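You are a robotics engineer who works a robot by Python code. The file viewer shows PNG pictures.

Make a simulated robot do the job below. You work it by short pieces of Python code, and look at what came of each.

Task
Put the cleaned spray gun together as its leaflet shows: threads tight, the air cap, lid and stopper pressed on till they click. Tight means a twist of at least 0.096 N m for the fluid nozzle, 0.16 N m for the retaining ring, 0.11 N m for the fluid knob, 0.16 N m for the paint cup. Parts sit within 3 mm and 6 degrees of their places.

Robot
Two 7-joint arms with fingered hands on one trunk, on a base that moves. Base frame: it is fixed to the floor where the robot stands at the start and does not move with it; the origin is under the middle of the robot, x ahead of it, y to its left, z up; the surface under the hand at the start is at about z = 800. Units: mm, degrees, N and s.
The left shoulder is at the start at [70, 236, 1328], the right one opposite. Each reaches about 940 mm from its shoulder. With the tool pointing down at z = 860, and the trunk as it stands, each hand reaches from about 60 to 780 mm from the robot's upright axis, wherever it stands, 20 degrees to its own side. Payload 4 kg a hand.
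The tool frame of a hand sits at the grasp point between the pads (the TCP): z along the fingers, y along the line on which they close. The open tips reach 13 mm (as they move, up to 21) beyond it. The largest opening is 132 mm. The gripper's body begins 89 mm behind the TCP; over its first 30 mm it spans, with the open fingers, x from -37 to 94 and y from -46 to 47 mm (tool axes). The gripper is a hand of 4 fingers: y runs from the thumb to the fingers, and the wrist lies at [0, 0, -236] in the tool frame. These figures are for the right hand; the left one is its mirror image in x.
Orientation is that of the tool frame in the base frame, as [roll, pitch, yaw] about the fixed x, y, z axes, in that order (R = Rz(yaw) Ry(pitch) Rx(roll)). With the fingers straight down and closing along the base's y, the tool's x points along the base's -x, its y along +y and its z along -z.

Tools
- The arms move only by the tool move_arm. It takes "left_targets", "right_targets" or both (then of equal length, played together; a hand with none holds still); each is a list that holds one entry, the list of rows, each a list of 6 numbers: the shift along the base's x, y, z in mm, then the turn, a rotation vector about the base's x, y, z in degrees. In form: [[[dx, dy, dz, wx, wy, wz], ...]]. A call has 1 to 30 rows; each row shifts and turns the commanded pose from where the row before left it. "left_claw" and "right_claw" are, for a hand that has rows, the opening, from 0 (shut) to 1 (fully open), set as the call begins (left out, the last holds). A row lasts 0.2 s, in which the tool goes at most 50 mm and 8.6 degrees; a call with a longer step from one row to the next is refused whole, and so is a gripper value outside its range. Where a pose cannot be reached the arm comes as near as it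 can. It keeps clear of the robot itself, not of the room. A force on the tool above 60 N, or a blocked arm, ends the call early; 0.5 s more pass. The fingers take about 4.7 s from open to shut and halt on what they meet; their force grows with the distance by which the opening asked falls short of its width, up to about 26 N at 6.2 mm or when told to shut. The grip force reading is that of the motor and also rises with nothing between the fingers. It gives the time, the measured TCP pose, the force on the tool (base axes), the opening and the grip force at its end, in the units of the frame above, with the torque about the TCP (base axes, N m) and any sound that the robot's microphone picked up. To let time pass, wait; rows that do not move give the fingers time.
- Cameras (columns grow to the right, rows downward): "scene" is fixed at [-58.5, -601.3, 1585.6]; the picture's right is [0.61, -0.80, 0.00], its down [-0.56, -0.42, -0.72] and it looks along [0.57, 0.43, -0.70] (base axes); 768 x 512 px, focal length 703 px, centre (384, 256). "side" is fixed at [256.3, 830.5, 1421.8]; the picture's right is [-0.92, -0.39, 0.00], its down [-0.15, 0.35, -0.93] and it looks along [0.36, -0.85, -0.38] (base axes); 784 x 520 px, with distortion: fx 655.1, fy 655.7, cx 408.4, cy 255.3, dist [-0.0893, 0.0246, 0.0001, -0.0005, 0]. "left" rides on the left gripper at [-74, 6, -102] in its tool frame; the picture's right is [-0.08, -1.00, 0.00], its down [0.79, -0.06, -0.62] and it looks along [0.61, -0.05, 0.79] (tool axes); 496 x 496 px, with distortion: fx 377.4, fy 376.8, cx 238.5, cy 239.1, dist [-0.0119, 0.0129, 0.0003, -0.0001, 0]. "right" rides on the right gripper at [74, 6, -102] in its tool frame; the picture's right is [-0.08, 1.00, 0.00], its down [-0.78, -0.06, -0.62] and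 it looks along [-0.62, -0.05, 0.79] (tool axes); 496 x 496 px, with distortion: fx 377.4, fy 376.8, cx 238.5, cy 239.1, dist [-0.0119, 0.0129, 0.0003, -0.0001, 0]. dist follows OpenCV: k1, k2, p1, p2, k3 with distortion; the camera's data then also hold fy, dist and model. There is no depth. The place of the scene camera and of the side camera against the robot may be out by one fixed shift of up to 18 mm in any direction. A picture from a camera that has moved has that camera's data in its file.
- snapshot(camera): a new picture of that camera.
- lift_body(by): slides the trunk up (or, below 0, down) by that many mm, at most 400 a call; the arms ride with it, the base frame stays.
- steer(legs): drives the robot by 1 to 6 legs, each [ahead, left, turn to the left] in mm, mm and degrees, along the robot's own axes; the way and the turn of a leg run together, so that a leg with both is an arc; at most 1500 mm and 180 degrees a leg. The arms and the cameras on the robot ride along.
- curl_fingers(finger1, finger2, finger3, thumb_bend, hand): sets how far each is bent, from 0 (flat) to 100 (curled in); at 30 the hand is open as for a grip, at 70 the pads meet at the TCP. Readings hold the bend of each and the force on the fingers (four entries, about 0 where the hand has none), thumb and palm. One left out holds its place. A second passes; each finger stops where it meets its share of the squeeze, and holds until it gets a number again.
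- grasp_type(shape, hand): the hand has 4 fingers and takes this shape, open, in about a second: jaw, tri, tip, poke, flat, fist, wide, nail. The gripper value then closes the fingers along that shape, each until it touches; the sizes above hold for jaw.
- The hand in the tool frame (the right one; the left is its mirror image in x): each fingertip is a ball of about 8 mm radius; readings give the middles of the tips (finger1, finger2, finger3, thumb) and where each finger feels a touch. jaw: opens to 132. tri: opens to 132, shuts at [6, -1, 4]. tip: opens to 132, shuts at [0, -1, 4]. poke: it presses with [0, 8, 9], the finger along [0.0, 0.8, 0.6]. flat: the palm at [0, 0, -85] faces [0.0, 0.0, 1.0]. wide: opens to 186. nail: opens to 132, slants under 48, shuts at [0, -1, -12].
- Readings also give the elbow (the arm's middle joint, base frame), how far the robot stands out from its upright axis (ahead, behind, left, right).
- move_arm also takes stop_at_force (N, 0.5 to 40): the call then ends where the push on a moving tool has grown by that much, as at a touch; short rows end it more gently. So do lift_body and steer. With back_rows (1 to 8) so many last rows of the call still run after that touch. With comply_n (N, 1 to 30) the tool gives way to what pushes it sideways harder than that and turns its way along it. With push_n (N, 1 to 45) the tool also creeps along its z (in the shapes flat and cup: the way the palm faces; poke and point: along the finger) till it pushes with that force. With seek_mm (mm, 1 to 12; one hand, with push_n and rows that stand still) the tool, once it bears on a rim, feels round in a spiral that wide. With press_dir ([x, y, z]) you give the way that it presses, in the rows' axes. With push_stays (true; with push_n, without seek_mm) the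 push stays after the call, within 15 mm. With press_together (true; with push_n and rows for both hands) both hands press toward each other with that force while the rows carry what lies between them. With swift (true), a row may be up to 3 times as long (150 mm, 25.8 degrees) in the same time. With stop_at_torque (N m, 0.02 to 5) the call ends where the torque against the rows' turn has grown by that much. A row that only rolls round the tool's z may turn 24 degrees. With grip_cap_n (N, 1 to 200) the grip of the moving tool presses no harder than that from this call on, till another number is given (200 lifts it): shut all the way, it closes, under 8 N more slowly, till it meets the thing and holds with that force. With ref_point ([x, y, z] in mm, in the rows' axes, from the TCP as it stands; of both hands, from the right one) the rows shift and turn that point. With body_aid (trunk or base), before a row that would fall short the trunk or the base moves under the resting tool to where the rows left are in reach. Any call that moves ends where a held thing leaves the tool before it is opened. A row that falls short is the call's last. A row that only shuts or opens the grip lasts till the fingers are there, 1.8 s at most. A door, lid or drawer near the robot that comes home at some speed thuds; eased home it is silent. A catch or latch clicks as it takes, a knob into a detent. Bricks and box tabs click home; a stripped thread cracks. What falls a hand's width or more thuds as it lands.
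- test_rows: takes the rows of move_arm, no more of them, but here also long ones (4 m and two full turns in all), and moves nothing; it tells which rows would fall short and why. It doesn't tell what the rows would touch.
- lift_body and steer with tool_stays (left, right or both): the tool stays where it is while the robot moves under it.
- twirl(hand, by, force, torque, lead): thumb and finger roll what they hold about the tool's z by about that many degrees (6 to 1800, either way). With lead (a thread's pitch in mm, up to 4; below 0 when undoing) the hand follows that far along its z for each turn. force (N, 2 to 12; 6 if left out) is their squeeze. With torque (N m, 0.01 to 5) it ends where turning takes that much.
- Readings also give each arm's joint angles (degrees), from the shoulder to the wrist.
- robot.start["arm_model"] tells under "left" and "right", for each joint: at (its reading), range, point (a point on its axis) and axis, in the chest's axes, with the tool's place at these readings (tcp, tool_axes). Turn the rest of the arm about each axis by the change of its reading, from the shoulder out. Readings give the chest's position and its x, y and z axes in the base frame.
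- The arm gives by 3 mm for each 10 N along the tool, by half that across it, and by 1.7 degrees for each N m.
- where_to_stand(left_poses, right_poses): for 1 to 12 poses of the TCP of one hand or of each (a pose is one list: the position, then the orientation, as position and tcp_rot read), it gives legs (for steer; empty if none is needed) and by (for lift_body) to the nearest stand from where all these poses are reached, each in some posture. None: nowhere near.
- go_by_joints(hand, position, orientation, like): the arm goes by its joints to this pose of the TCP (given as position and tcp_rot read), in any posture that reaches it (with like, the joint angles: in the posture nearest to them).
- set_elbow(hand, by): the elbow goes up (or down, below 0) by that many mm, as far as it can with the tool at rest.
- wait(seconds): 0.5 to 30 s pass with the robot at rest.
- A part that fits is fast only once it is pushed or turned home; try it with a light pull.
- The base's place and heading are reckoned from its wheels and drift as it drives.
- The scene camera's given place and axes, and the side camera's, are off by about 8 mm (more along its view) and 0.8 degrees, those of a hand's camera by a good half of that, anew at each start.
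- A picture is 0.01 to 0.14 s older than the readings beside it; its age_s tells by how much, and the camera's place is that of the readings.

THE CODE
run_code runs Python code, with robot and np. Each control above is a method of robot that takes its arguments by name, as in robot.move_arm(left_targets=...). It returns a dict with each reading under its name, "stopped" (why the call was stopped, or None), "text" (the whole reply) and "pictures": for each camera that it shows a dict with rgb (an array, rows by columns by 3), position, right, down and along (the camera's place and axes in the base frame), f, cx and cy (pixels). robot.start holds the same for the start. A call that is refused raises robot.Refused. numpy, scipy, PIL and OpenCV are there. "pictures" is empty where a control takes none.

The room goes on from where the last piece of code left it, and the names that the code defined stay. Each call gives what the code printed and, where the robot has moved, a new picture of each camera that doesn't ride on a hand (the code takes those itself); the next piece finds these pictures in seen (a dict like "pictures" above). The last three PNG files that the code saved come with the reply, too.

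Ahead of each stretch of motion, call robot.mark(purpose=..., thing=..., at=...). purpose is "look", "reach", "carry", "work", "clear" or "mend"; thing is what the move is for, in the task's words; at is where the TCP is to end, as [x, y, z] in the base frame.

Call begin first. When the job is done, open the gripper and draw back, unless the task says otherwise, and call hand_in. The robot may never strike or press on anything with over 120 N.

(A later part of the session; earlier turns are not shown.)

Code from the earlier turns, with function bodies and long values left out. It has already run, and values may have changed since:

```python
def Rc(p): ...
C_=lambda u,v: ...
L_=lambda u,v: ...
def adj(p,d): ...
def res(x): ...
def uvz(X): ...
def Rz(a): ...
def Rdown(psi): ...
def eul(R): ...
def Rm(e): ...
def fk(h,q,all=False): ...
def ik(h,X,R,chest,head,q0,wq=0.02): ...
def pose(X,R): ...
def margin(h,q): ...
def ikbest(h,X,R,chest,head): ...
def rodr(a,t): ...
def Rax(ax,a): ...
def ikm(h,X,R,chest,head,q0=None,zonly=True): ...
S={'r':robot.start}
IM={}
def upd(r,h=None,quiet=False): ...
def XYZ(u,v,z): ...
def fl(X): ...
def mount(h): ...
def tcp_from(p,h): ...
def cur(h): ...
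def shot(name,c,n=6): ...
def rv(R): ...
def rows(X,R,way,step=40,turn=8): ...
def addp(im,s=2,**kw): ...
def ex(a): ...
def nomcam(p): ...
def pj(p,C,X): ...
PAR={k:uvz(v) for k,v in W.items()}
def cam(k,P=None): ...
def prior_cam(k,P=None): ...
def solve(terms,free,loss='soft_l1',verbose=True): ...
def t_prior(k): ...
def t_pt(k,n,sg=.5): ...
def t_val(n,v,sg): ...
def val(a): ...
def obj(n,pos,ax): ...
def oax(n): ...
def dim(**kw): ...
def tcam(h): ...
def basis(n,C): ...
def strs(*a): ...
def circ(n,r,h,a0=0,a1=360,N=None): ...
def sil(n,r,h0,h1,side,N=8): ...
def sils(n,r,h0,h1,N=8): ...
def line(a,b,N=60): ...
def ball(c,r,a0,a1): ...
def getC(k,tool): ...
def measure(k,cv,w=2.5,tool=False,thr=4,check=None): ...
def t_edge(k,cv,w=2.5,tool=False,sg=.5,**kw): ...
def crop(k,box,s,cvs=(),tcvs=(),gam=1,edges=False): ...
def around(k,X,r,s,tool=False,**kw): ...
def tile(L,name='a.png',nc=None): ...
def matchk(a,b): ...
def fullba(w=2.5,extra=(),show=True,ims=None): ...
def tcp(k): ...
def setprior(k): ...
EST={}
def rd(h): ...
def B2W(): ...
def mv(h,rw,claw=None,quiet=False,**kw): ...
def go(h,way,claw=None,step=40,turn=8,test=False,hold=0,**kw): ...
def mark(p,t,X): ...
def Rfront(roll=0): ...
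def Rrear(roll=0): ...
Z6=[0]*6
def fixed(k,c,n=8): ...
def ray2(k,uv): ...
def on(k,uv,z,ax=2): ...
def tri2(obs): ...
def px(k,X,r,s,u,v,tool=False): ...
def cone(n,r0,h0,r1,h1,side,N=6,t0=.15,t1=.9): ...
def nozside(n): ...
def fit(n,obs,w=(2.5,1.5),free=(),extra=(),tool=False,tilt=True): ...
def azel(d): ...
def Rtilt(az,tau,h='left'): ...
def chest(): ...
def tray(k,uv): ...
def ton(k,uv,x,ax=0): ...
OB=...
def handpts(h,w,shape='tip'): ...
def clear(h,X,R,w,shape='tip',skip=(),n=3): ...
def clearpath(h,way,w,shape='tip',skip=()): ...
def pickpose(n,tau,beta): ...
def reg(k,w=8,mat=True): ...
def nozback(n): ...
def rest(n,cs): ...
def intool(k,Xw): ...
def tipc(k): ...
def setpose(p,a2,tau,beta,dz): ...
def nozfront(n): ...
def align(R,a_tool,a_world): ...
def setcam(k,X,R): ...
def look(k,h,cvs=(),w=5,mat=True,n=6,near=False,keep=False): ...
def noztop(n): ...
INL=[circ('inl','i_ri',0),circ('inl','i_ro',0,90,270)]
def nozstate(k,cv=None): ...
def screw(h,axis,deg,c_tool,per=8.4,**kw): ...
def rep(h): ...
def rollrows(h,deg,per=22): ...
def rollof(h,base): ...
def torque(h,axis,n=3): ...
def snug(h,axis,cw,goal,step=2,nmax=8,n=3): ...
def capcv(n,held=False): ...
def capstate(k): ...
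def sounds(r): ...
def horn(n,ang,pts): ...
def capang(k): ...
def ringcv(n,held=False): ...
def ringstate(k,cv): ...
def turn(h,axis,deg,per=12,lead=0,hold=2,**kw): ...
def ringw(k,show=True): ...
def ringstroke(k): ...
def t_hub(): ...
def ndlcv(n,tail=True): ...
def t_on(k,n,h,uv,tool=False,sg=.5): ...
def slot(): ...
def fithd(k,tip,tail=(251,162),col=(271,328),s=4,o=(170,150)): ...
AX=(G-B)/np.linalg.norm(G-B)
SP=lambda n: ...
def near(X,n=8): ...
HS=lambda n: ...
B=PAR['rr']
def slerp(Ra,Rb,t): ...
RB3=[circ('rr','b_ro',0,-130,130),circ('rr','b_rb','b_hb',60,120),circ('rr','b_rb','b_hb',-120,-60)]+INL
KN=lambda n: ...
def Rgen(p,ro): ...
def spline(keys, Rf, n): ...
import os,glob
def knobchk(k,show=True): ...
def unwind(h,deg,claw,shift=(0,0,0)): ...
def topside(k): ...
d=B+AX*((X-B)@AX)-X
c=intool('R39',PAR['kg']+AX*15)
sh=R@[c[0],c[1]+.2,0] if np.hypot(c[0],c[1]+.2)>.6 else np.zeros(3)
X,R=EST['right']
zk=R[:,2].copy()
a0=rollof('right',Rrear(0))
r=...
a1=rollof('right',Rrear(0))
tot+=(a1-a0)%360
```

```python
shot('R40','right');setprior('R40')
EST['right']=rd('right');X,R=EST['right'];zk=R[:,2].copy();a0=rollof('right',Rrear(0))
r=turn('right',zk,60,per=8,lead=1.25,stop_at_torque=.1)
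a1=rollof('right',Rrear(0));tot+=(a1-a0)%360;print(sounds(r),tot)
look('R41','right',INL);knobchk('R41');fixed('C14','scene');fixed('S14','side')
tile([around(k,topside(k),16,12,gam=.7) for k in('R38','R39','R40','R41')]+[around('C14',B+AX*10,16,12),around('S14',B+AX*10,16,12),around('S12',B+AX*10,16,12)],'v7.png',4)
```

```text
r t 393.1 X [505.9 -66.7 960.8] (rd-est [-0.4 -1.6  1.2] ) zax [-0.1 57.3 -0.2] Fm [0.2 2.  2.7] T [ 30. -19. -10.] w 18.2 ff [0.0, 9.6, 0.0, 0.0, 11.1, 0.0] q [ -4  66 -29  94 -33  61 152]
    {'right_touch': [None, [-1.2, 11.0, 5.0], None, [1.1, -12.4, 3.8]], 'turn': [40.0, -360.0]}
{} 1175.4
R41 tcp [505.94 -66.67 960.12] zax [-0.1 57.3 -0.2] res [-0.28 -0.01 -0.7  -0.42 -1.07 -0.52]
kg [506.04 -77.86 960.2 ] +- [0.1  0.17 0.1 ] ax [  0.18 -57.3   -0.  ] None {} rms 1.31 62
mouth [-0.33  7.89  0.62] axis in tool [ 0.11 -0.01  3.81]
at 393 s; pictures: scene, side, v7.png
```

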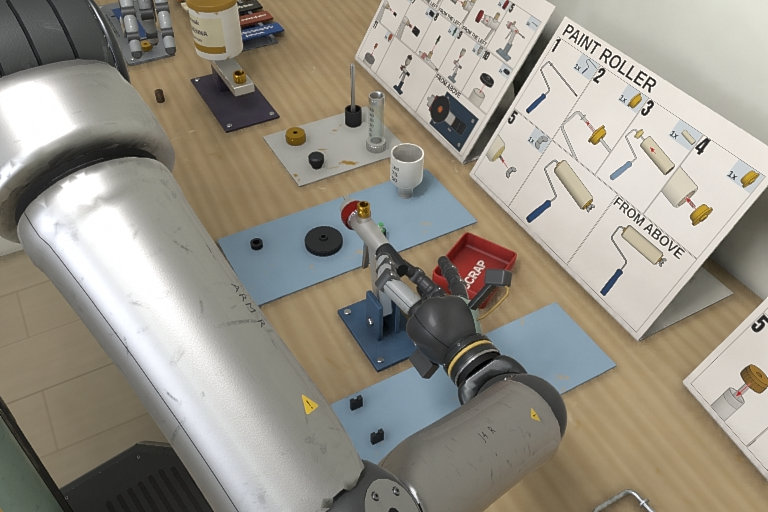

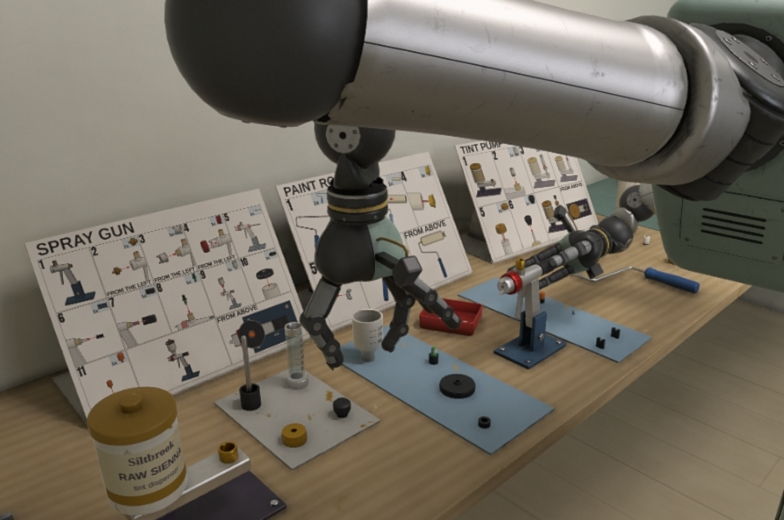

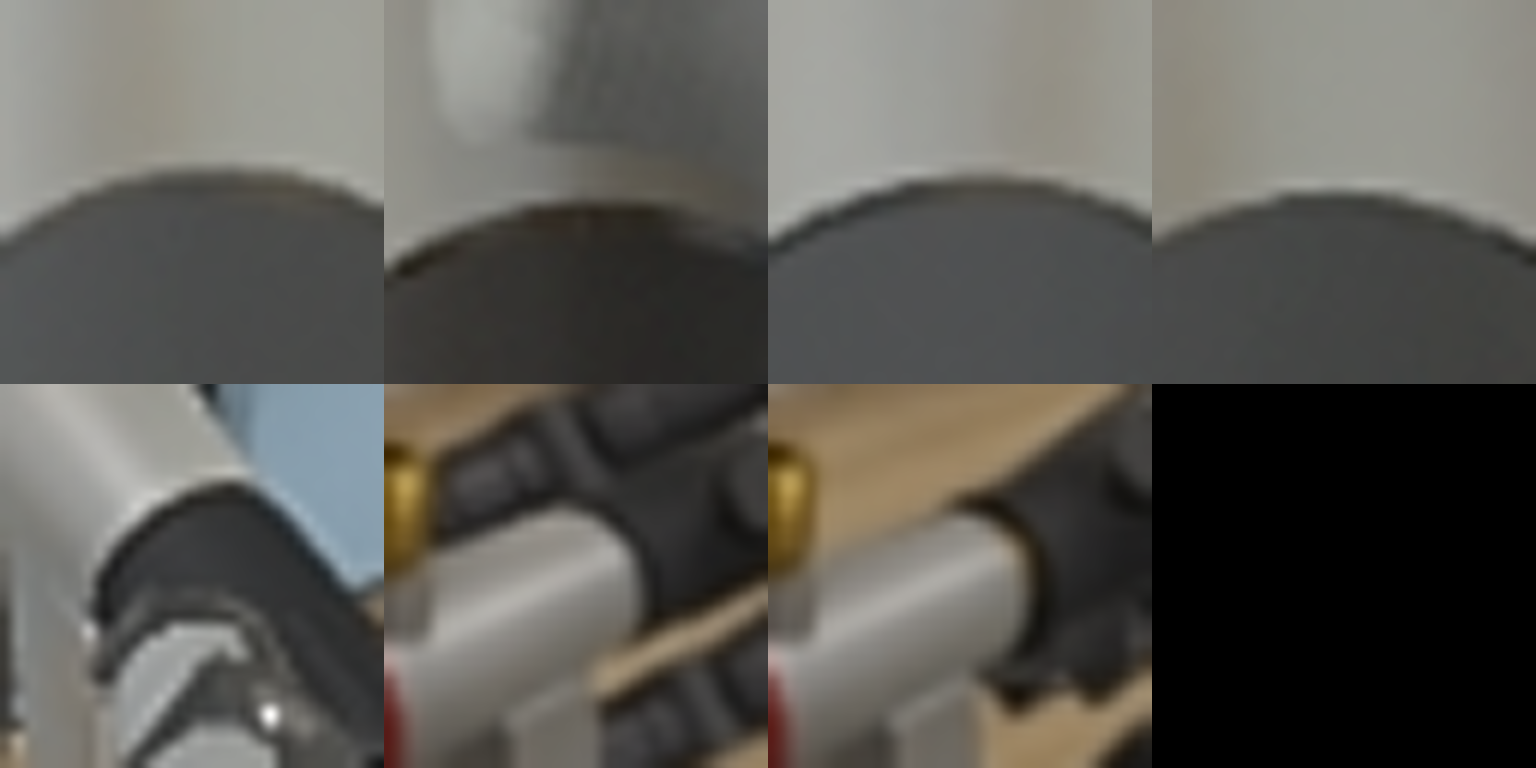

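```python
r=unwind('right',325,31/132,np.array([0.3,0,-1.0]))
look('R42','right',INL);knobchk('R42')
c=intool('R42',PAR['kg']+AX*15);X,R=EST['right']
sh=R@[c[0],c[1]+.2,0] if np.hypot(c[0],c[1]+.2)>.7 else np.zeros(3)
r=mv('right',[np.r_[sh,0,0,0],Z6,Z6],claw=0,grip_cap_n=11)
X,R=EST['right'];zk=R[:,2].copy();a0=rollof('right',Rrear(0))
r=turn('right',zk,240,per=10,lead=0,hold=0,stop_at_torque=.11)
if not r['stopped']: r=turn('right',zk,64,per=4,lead=1.25,stop_at_torque=.09)
a1=rollof('right',Rrear(0));tot+=(a1-a0)%360;print(sounds(r),tot)
shot('R43','right');setprior('R43')
tile([around(k,topside(k),16,12,gam=.7) for k in('R42','R43')]+[around('R43',B-AX*12,96,4,gam=.7)],'v8.png')
```

```text
r t 398.3 X [506.8 -67.2 959. ] (rd-est [ 0.5 -0.5 -0.1] ) zax [ 0.1 57.3 -0.2] F [-0.2  0.1 -0.1] T [13. -5.  0.] w 29.7 ff [0.1, 0.1, 0.0, 0.0, 0.0, 0.1] q [  35   75  -91   95   18   63 -144]
    {'turn': [360.0, -30.0]}
R42 tcp [507.17 -67.22 958.27] zax [ 0.14 57.3  -0.3 ] res [ 0.5  -0.08 -0.71 -1.17 -0.21 -0.27]
kg [506.67 -76.49 959.23] +- [0.13 0.17 0.04] ax [  0.18 -57.3   -0.  ] None {} rms 1.29 61
mouth [ 0.29  9.26 -0.35] axis in tool [-0.29 -1.11  5.73]
r t 400.2 X [505.8 -66.5 960.2] (rd-est [-0.9  0.7  1.2] ) zax [ 0.1 57.3 -0.2] Fm [-0.   0.7 -0.2] T [-17.  14.  30.] w 16.9 ff [0.0, 10.5, 0.0, 0.0, 10.1, 0.0] q [  35   75  -91   95   18   63 -144]
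    {'right_touch': [None, [-0.8, 11.2, 5.9], None, [0.0, -12.4, 3.5]], 'turn': [360.0, -30.0]}
r t 405.5 X [506.5 -66.1 959.8] (rd-est [-0.2  1.1  0.8] ) zax [ 0.3 57.3 -0.4] F [2.  1.7 3. ] T [ 22.  -1. -10.] w 16.2 ff [0.1, 12.5, 0.0, 0.0, 8.9, 0.0] q [  4  72 -46  96 -13  63  78]
    {'right_touch': [None, [0.3, 11.0, 3.8], None, [0.0, -11.6, 2.9]], 'turn': [130.0, -270.0]}
r t 407.2 X [505.5 -66.2 959.8] (rd-est [0. 0. 0.] ) zax [ 0.4 57.3 -0.2] F [1.3 1.  0.3] T [ 18. -90. -20.] w 16.5 ff [0.0, 12.1, 0.1, 0.0, 10.8, 0.1] q [  2  71 -45  96 -14  63  97]
  STOP stopped in row 6 (right hand): the torque grew by the amount asked; the commanded pose is now the measured one {'right_touch': [None, [-1.0, 12.4, 4.9], None, [1.1, -10.7, 4.3]], 'turn': [110.0, -290.0]}
{} 1434.7
at 407 s; pictures: scene, side
```

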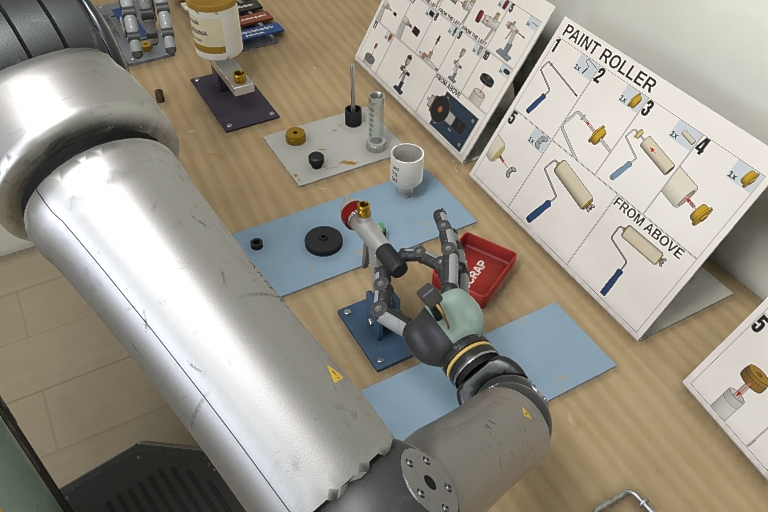

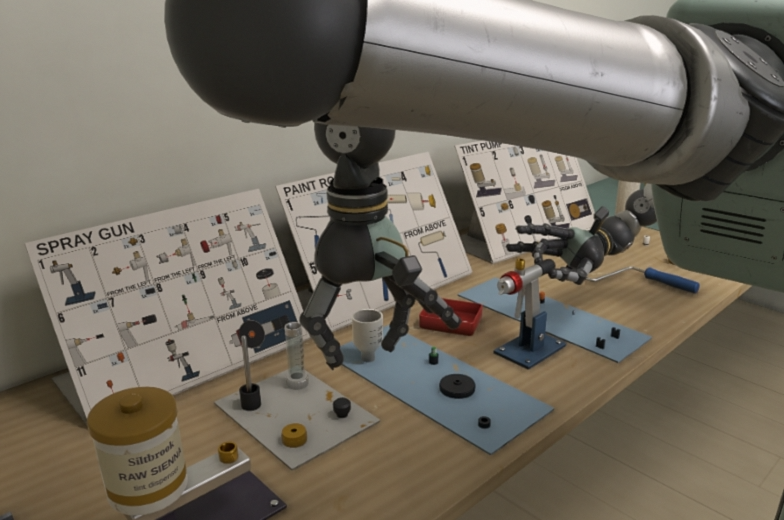

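```python
X,R=EST['right']
r=mv('right',[Z6],claw=0,grip_cap_n=13)
snug('right',AX,X,.16,step=2,nmax=8,n=3)
print(rollof('right',Rrear(0))-a1)
shot('R44','right');setprior('R44')
tile([around(k,topside(k),16,12,gam=.7) for k in('R42','R44')]+[around(k,B-AX*12,96,4,gam=.7) for k in('R43','R44')],'v9.png',2)
```

```text
r t 407.7 X [505.5 -66.2 959.8] (rd-est [-0.  -0.   0.1] ) zax [ 0.4 57.3 -0.2] Fm [ 1.1  0.6 -0.1] T [ 40. -92. -30.] w 15.9 ff [0.1, 12.7, 0.1, 0.1, 11.8, 0.0] q [  2  71 -45  96 -14  63  97]
    {'right_touch': [None, [-0.9, 11.9, 4.7], None, [0.8, -10.8, 3.4]], 'turn': [110.0, -290.0]}
0 [171. 169. 165.] [-0.6 -1.1 -0.1] [0.1, 13.5, 0.0, 0.0, 13.8, 0.1] [None, [-0.8, 10.4, 4.8], None, [1.4, -10.8, 3.9]] [[0.3, 16.1, 5.5], [-0.2, -18.3, 2.6]] {} 
2.1000000000000014
at 410 s; pictures: scene, side, v9.png
```

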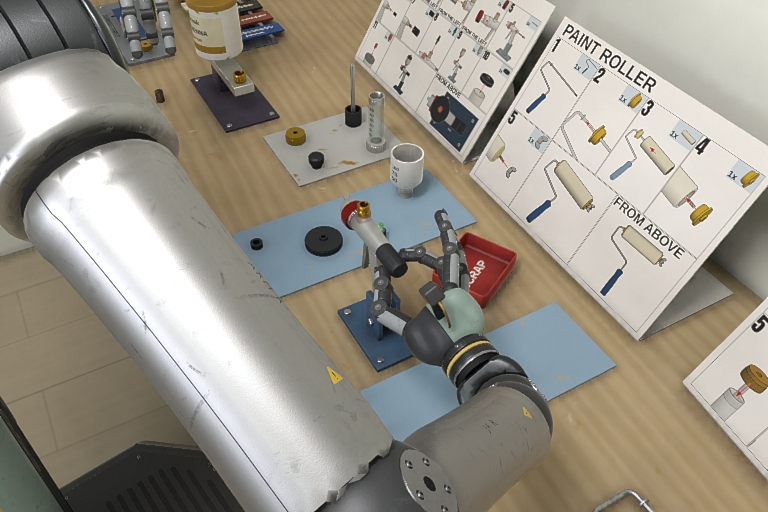

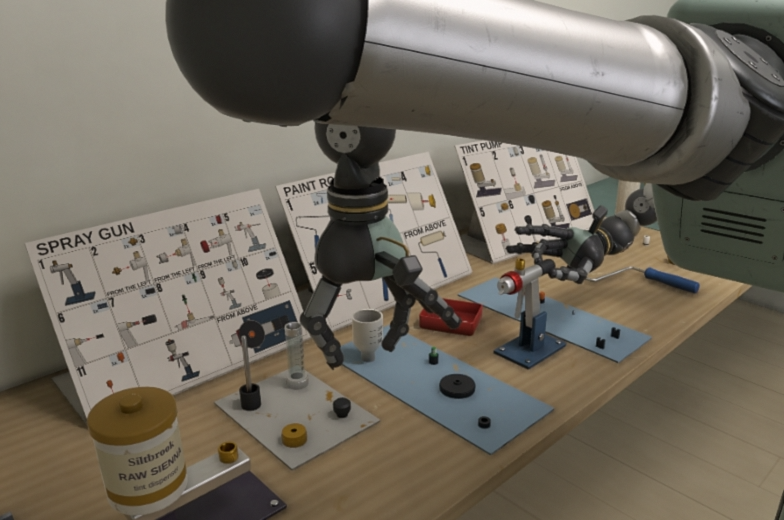

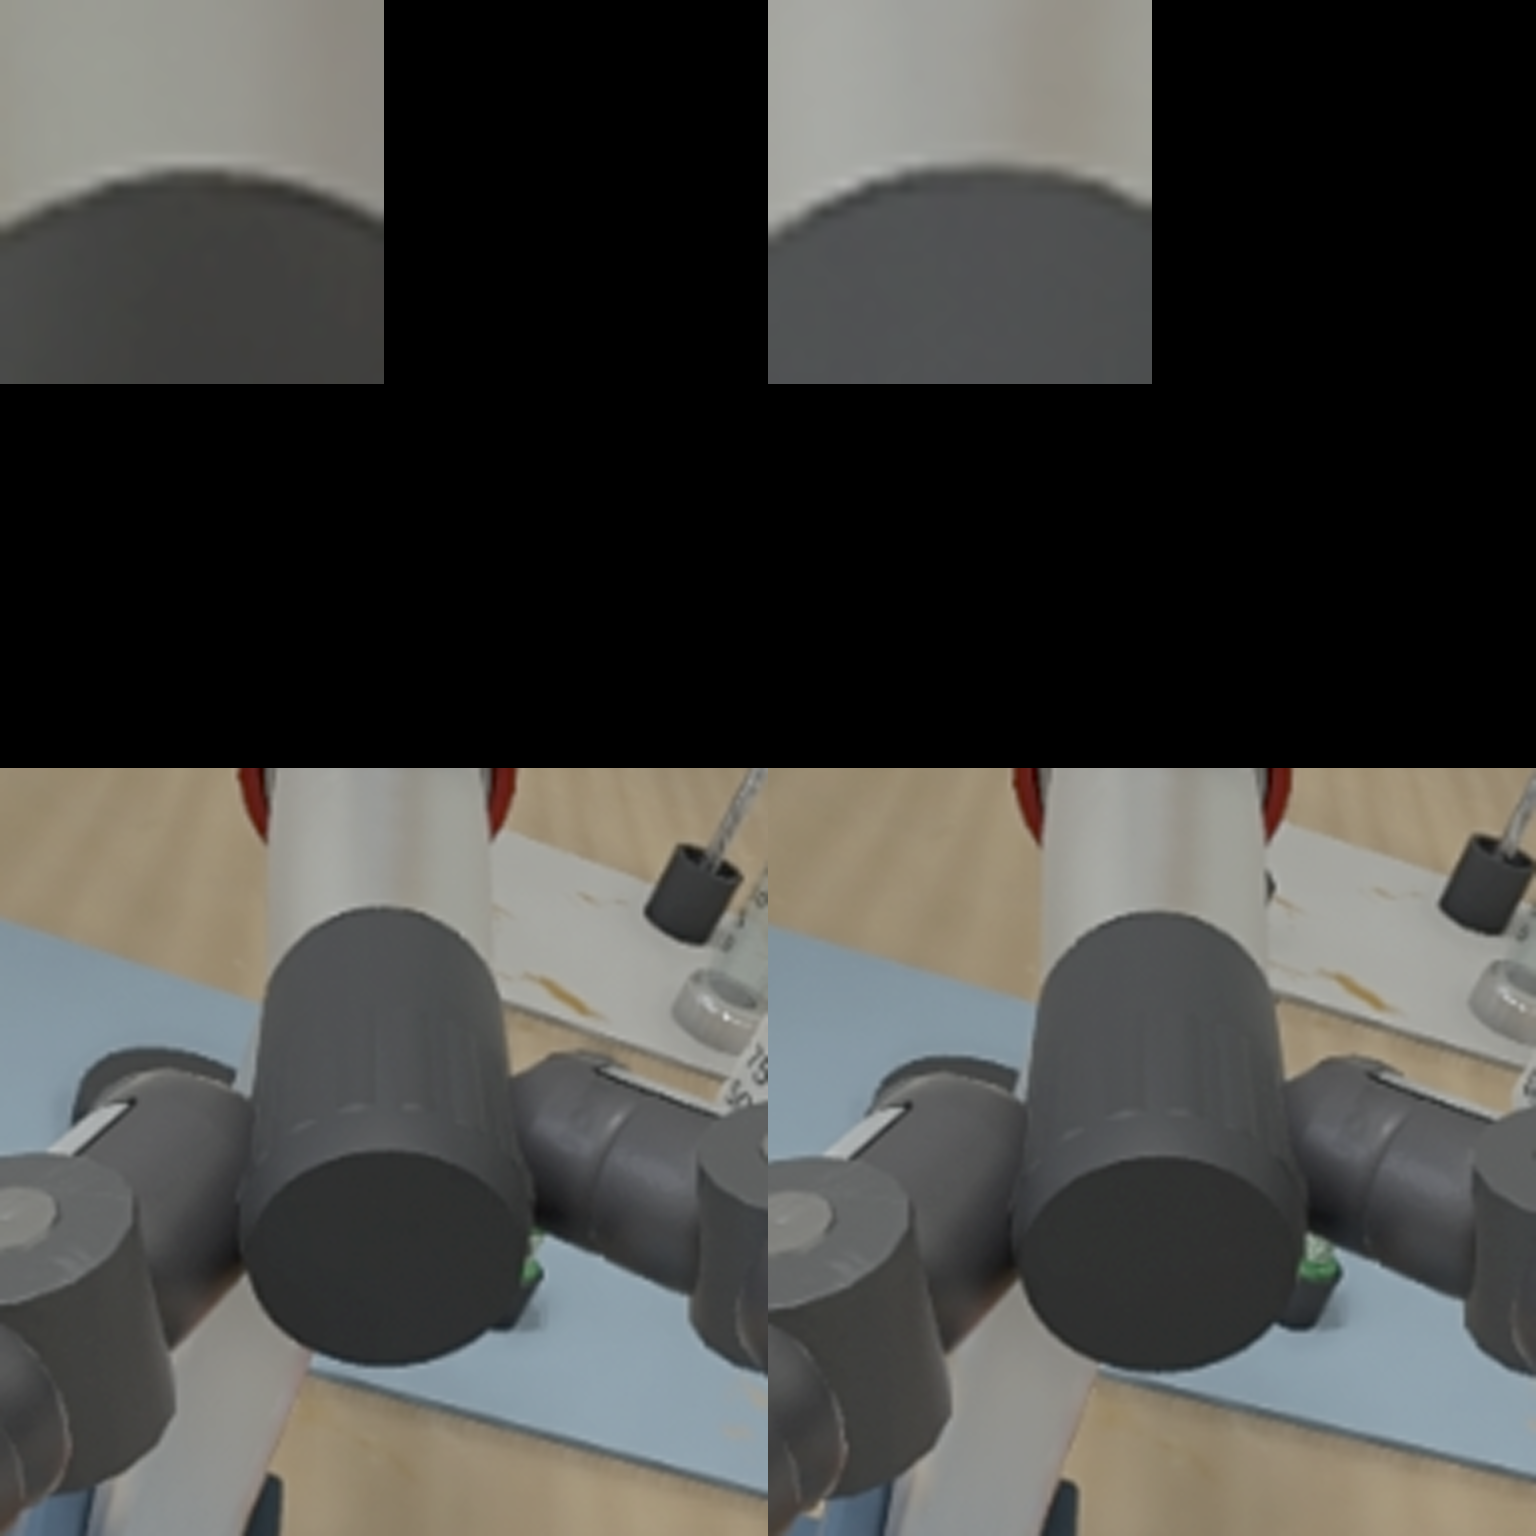

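```python
for f in glob.glob('v*.png'): os.remove(f)
ks=near(PAR['strainer'],30);print(ks)
sel=['R18','R19','R21','R26','R27','R30','L13','L17','L4','L8','R14','L3']
tile([around(k,PAR['strainer']-[0,0,14],40,6,gam=.7) for k in sel],'w1.png',4)
print(near(np.array([870,480,900.]),20))
print(glob.glob('*.png'))
```

```text
[(139, 'L10'), (140, 'L12'), (141, 'L11'), (188, 'R27'), (190, 'R28'), (209, 'R29'), (213, 'R26'), (223, 'L31'), (225, 'L19'), (262, 'R20'), (263, 'R19'), (271, 'R18'), (271, 'R21'), (277, 'L5'), (277, 'L6'), (282, 'L18'), (285, 'L13'), (285, 't3'), (293, 'L7'), (293, 'L8'), (304, 'L4'), (310, 't5'), (314, 'L17'), (323, 'L3'), (346, 'R32'), (346, 'R33'), (353, 'R31'), (353, 'R41'), (362, 'R16'), (363, 'R38')]
[(621, 'L55'), (763, 'R24'), (765, 'R40'), (768, 'R44'), (770, 'R43'), (780, 'R23'), (785, 'R25'), (789, 'R22')]
['s3.png', 'n3.png', 'n4.png', 'r.png', 'n7.png', 'n5.png', 'a.png', 'c.png', 's.png', 'u24.png', 's2.png', 'n1.png', 'n8.png', 'l.png', 'n2.png', 'n6.png', 'w1.png', 'b.png']
at 410 s; pictures: w1.png
```

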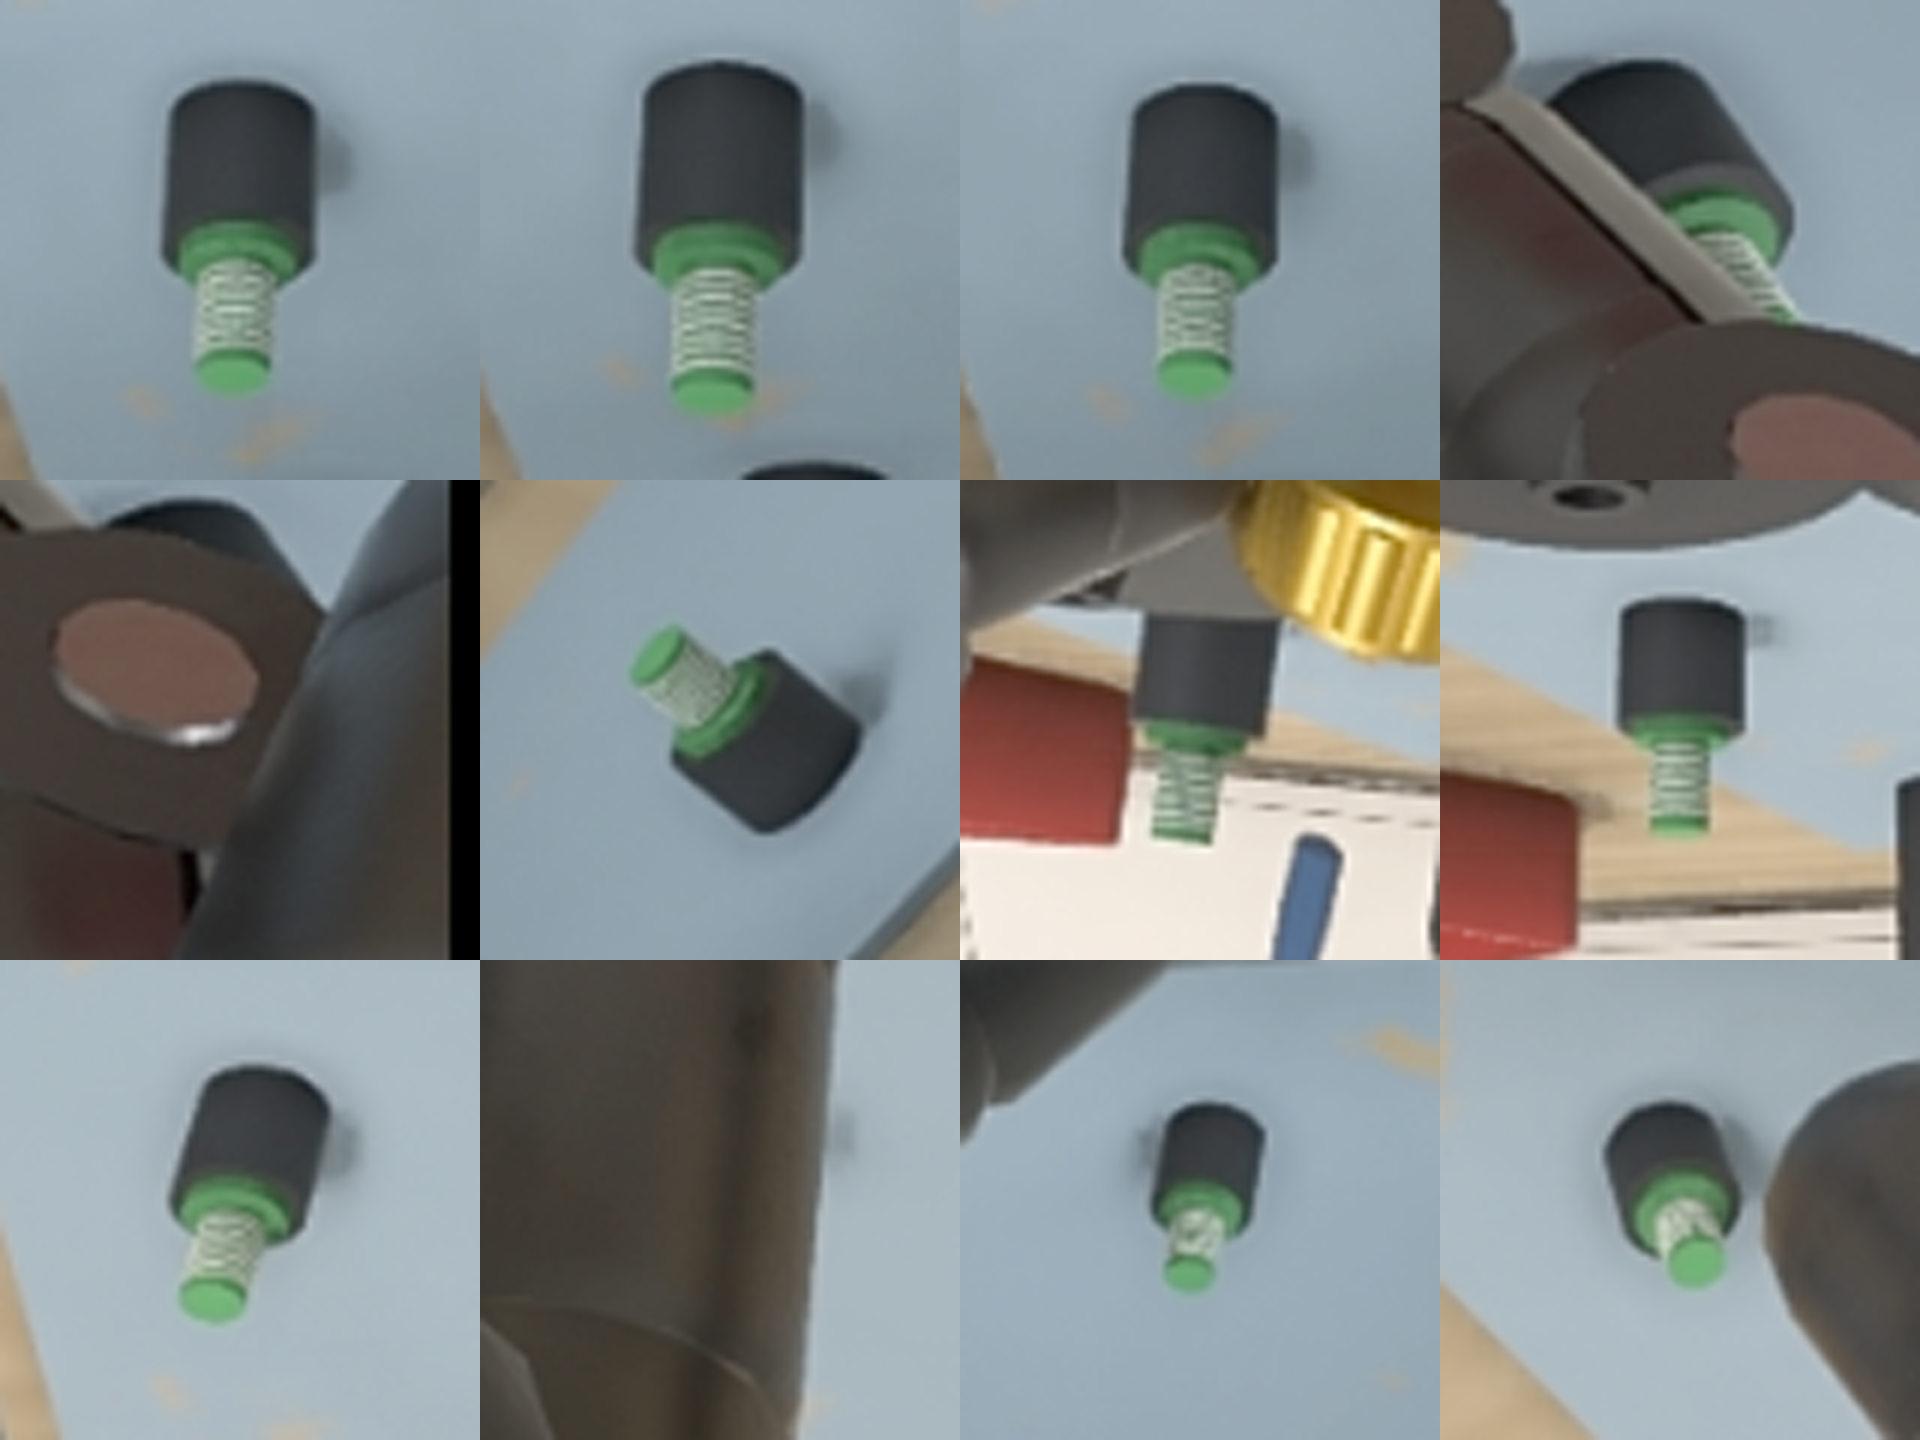

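```python
obj('str',PAR['strainer'],[0,0,1]);dim(s_r=3.8,s_rf=6.3,s_hf=-12,s_rh=8.3,s_hb=-29.5)
STR=lambda n:[circ(n,'s_r',0,80,280)]+sils(n,'s_r',-6,-1,4)+[circ(n,'s_rf',-14,-70,70)]
STH=lambda n:sils(n,'s_rh',-27,-16,8)+[circ(n,'s_rh','s_hb',-80,80)]
ks=['R18','R19','R21','R30','L4','L17','R14','L3']
fit('str',[(k,STR('str')[:3]+STH('str')) for k in ks],w=(3,2,1.5),free=('s_r','s_rh','s_hb'),tilt=False)
obj('cp',PAR['cup'],[0,0,1]);dim(c_r=27,c_ri=24.5,c_rn=11,c_h=-87.5)
CUP=lambda n:[circ(n,'c_r',0),circ(n,'c_ri',0)]+sils(n,'c_r',-45,-5,10)+sils(n,'c_rn',-85,-75,5)+[circ(n,'c_rn','c_h',-80,80)]
kc=['R26','R22','R23','R25','R29']
fit('cp',[(k,CUP('cp')) for k in kc],w=(5,3,2,1.5),free=('c_r','c_ri','c_rn','c_h'),tilt=False)
tile([around(k,PAR['str']-[0,0,14],40,6,gam=.7,cvs=STR('str')+STH('str')) for k in ks[1:4]+['L11']]+[around(k,PAR['cp']-[0,0,40],r_,240//r_,cvs=CUP('cp')) for k,r_ in (('R26',120),('R22',60),('R29',120),('L4',80))],'w2.png',4)
print(near(np.array([870,480,900.]),20),[k for k in IM])
tile([crop('S14',[20,170,330,440],5)],'w3.png')
```

```text
str [595.97 129.44 833.33] +- [0.05 0.03 0.06] ax [ 0.   0.  57.3] None {'s_r': 4.01, 's_rh': 8.69, 's_hb': -29.8} rms 0.62 476
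cp [685.42 204.33 889.88] +- [0.03 0.07 0.04] ax [ 0.   0.  57.3] None {'c_r': 26.86, 'c_ri': 24.17, 'c_rn': 12.37, 'c_h': -86.13} rms 1.04 528
[(621, 'L55'), (763, 'R24'), (765, 'R40'), (768, 'R44'), (770, 'R43'), (780, 'R23'), (785, 'R25'), (789, 'R22')] ['L0', 'R0', 'R1', 'L0b', 'L1', 'R2', 'L2', 'L3', 'L4', 'scene', 'side', 'L5', 'L6', 'L7', 'S1', 'C1', 'L8', 'L9', 'S2', 'L10', 'L11', 'L12', 't1', 't2', 'L13', 't3', 'L14', 'S3', 'L15', 'L16', 't4', 'L17', 't5', 'L18', 't6', 't7', 'L19', 'L20', 'L21', 't8', 't9', 't10', 'L22', 'L23', 'L24', 'L25', 'L26', 'L27', 'L28', 't11', 't12', 'L29', 'L30', 't13', 't14', 'L31', 'L32', 'L33', 'L34', 't15', 't16', 'L35', 'L36', 'L37', 'L38', 'L39', 't17', 'L40', 'L41', 'L42', 't18', 't19', 'L43', 'L44', 'L45', 'L46', 'L47', 'L48', 'L49', 'L50', 'L51', 'L52a', 'L52', 'L53', 'L54', 'L55', 'R3', 'R4', 'R5', 'R6', 'S4', 'R7', 'S5', 'R8', 'S6', 'R9', 'R10', 'R11', 'R12', 'S7', 'R13', 'R14', 'R15', 'S8', 'C8', 'R16', 'S9', 'R17', 'R18', 'R19', 'R20', 'R21', 'R22', 'R23', 'R24', 'R25', 'S10', 'R26', 'R27', 'R28', 'R29', 'R30', 'R31', 'S11', 'C11', 'R32', 'S12', 'C12', 'R33', 'R34', 'R35', 'R36', 'R37', 'R38', 'C13', 'R39', 'R40', 'R41', 'C14', 'S14', 'R42', 'R43', 'R44']
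at 410 s; pictures: w2.png, w3.png
```

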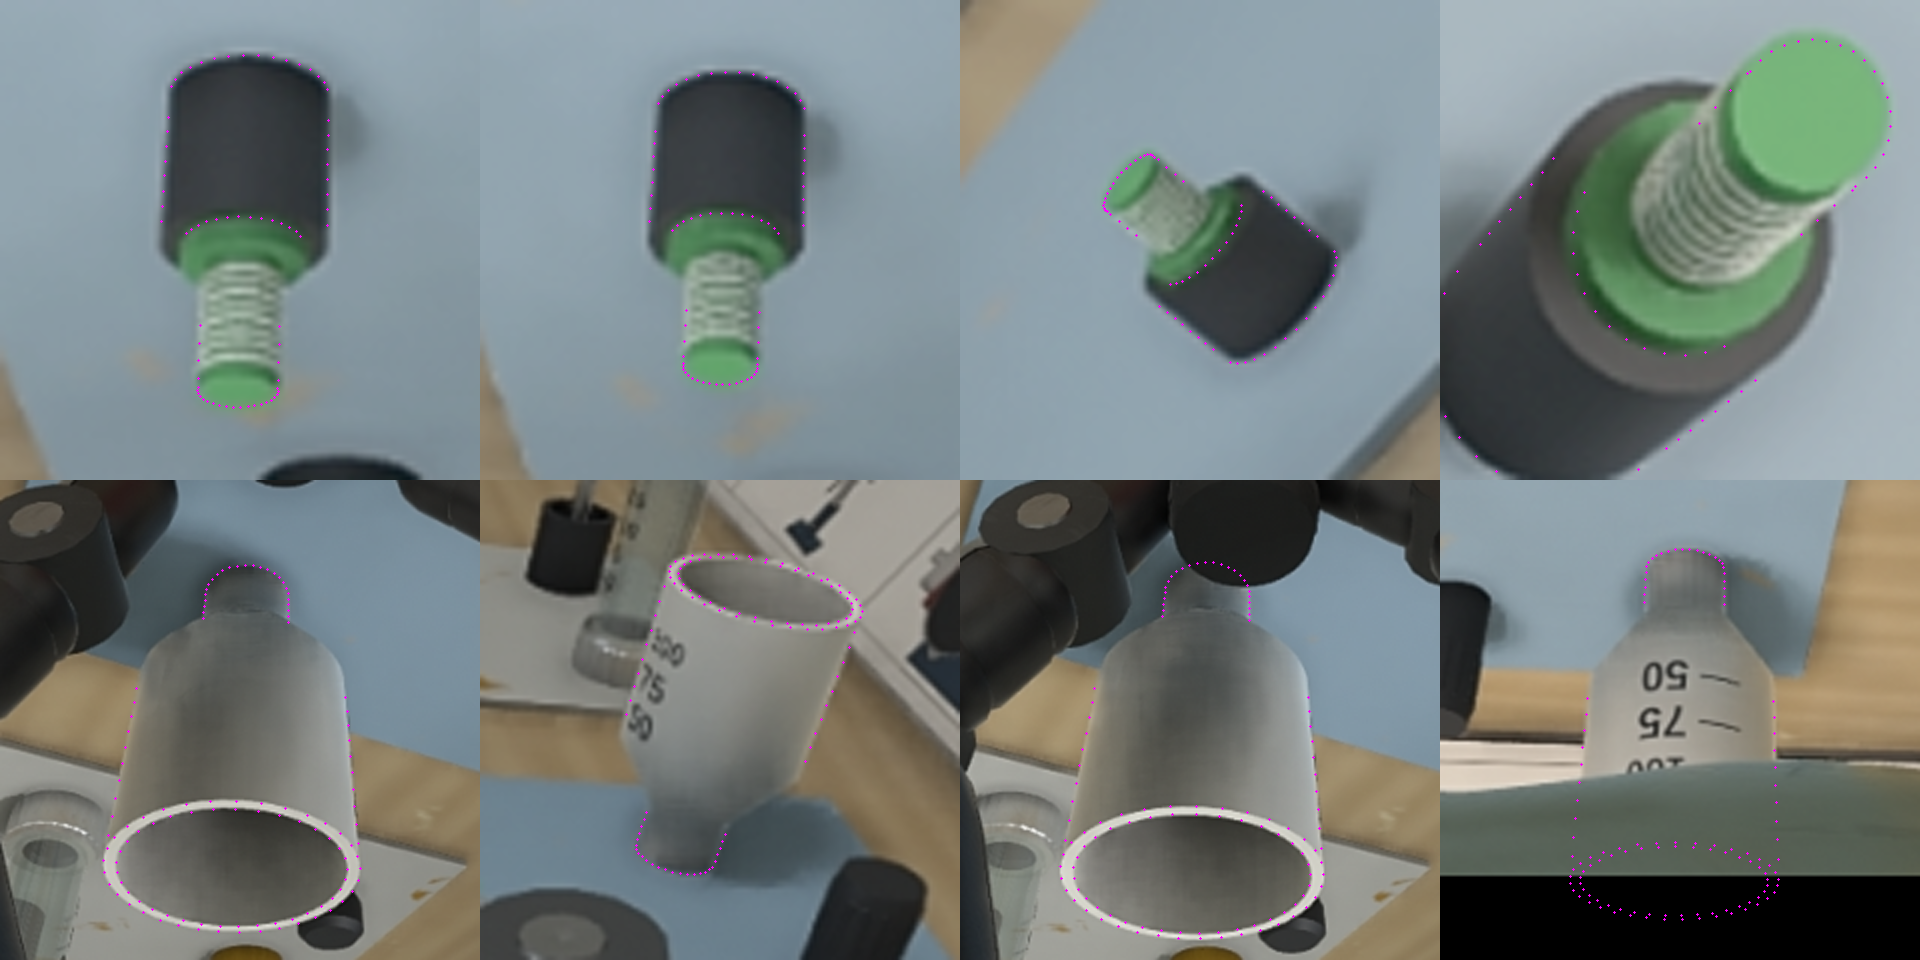

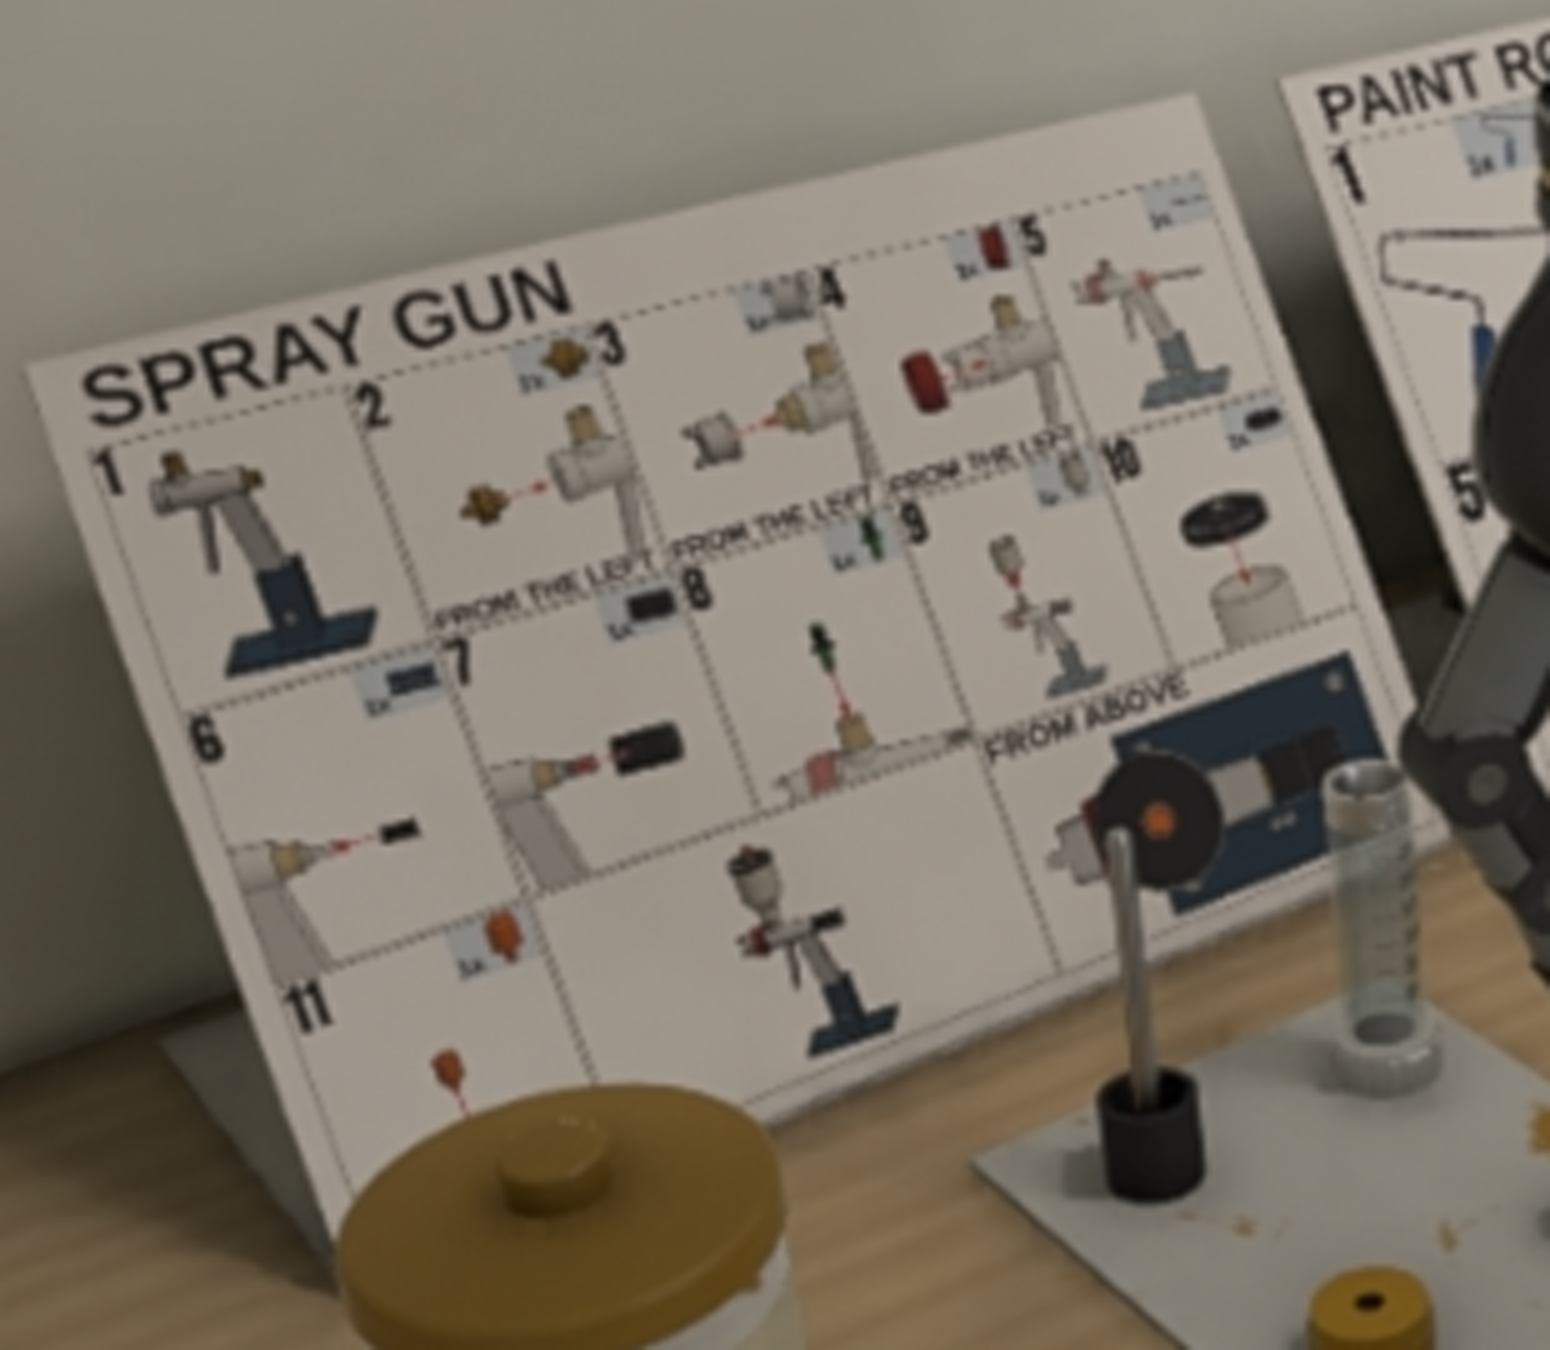

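```python
I=PAR['inl'].copy();print(I,oax('inl')*57.3,S['r']['trunk travel left (down, up)'],chest(),S['r']['left_joint angles'])
ch,hd_=chest()
for dz in(0,100):
  for h,q0 in(('left',np.array(S['r']['left_joint angles'])),('right',np.array([100,40,-117,120,-70,0,0.]))):
    for n,X in(('str',PAR['str']),('cup',PAR['cp']-[0,0,15]),('lid',[511,160,820]),('inl',I+[0,0,15]),('cup up',I+[0,0,60]),('cup up2',I+[0,0,115]),('stop',[607,-209,826])):
        q,e,el=ikm(h,X,Rdown(0),ch+[0,0,dz],hd_,q0=q0);print(dz,h,n,q.round(),round(e,1),el.round())
```

```text
[506.03  16.48 995.77] [ 0.   0.  57.3] [-811.0, 129.0] (array([  82.4 ,   98.64, 1331.7 ]), 9.299999999999999) [124.4, 69.0, -119.9, 138.5, -83.0, 10.0, 44.8]
0 left str [  83.   -6. -117.   67.  -63.    3. -115.] 0.0 [ 453.  338. 1274.]
0 left cup [  87.   -6. -122.   49.  -63.   17. -130.] 0.0 [ 456.  339. 1297.]
0 left lid [  83.    4. -119.   90.  -60.   -7. -103.] 0.0 [ 449.  395. 1276.]
0 left inl [ 107.  -15. -110.   88.  -66.   17.  -85.] 0.0 [ 440.  279. 1420.]
0 left cup up [ 115.  -14. -109.   90.  -65.   24.  -84.] 0.0 [ 426.  281. 1461.]
0 left cup up2 [ 123.  -13. -108.   91.  -63.   32.  -82.] 0.0 [ 404.  281. 1506.]
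0 left stop [  43.  -23.  -68.   50.  -44.  -50. -160.] 107.8 [ 351.  218. 1114.]
0 right str [  85.   11. -119.   82.  -59.   -0.   81.] 0.0 [ 531. -105. 1291.]
0 right cup [  86.   -7. -122.   47.  -64.   18.   69.] 0.0 [ 508.    4. 1294.]
0 right lid [  83.    7. -120.   92.  -60.   -8.   94.] 0.0 [ 527.  -81. 1278.]
0 right inl [ 116.   32. -123.  127.  -62.    6.   99.] 0.0 [ 492. -237. 1451.]
0 right cup up [ 123.   33. -123.  129.  -62.   13.  100.] 0.0 [ 473. -242. 1487.]
0 right cup up2 [ 132.   33. -123.  129.  -62.   23.  101.] 0.0 [ 445. -248. 1527.]
0 right stop [  81.   59. -114.   93.  -59.   -6.   43.] 0.0 [ 427. -367. 1288.]
100 left str [  63.   -9. -103.   42.  -64.  -12. -138.] 0.0 [ 416.  307. 1271.]
100 left cup [ 48.  -9. -27.  31. -49. -72. 153.] 0.0 [ 388.  320. 1224.]
100 left lid [  66.    3. -114.   72.  -59.  -16. -119.] 0.0 [ 419.  385. 1278.]
100 left inl [  90.  -16. -111.   80.  -69.    4.  -93.] 0.0 [ 451.  276. 1424.]
100 left cup up [  98.  -15. -111.   85.  -68.   10.  -89.] 0.0 [ 449.  277. 1468.]
100 left cup up2 [ 107.  -15. -110.   88.  -66.   17.  -85.] 0.0 [ 440.  279. 1520.]
100 left stop [  35.  -23.  -69.   42.  -28.  -47. -177.] 120.5 [ 318.  213. 1186.]
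100 right str [  69.    8. -113.   65.  -58.   -8.   68.] 0.0 [ 505.  -90. 1299.]
100 right cup [  72.  -18. -141.   22.  -52.   31.   69.] 0.2 [ 460.   54. 1310.]
100 right lid [  66.    6. -114.   75.  -58.  -16.   79.] 0.0 [ 496.  -81. 1281.]
100 right inl [  98.   32. -123.  120.  -62.   -7.   93.] 0.0 [ 515. -230. 1461.]
100 right cup up [ 106.   32. -123.  124.  -62.   -2.   96.] 0.0 [ 508. -233. 1502.]
100 right cup up2 [ 116.   32. -123.  127.  -62.    6.   99.] 0.0 [ 492. -237. 1551.]
100 right stop [  61.   52. -101.   78.  -53.  -10.   33.] 0.0 [ 428. -341. 1313.]
at 410 s; pictures: none, as the robot has not moved
```

```python
OB['tail']=[(506.3,v_,12,947,972) for v_ in(-45,-55,-64)]
EST['right']=rd('right');X,R=EST['right'];ro=rollof('right',Rrear(0));St=PAR['str'].copy()
keys=[(0,X,(0,ro)),(3,X+[-2,-25,8],(2,ro)),(6,[515,-100,1010],(18,-40)),(11,[575,-20,1040],(48,-60)),(16,[612,100,985],(76,-80)),(19,[602,127,910],(88,-89)),(21,St+[0,0,26],(90,-90))]
way=spline(keys,Rgen,22)
c=clearpath('right',way,31);c2=sorted(clear('right',w[0],w[1],31)[0] for w in way[3:]);print(c,c2[:5],len(rows(X,R,way,50,8.6)))
go('right',way,test=True)
```

```text
[(1.2, 'tail'), (10.7, 'gun'), (17.6, 'strainer'), (19.1, 'stand')] [(15.2, 'tail'), (17.3, 'tail'), (17.6, 'strainer'), (23.6, 'tail'), (27.0, 'tail')] 23
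24 every row is in reach
right fingertips at the last pose, as now bent (base frame): [[608.0, -43.0, 855.0], [604.0, -109.0, 854.0], [650.0, -62.0, 855.0], [590.0, -141.0, 856.0]]
at 410 s; pictures: scene, side
```

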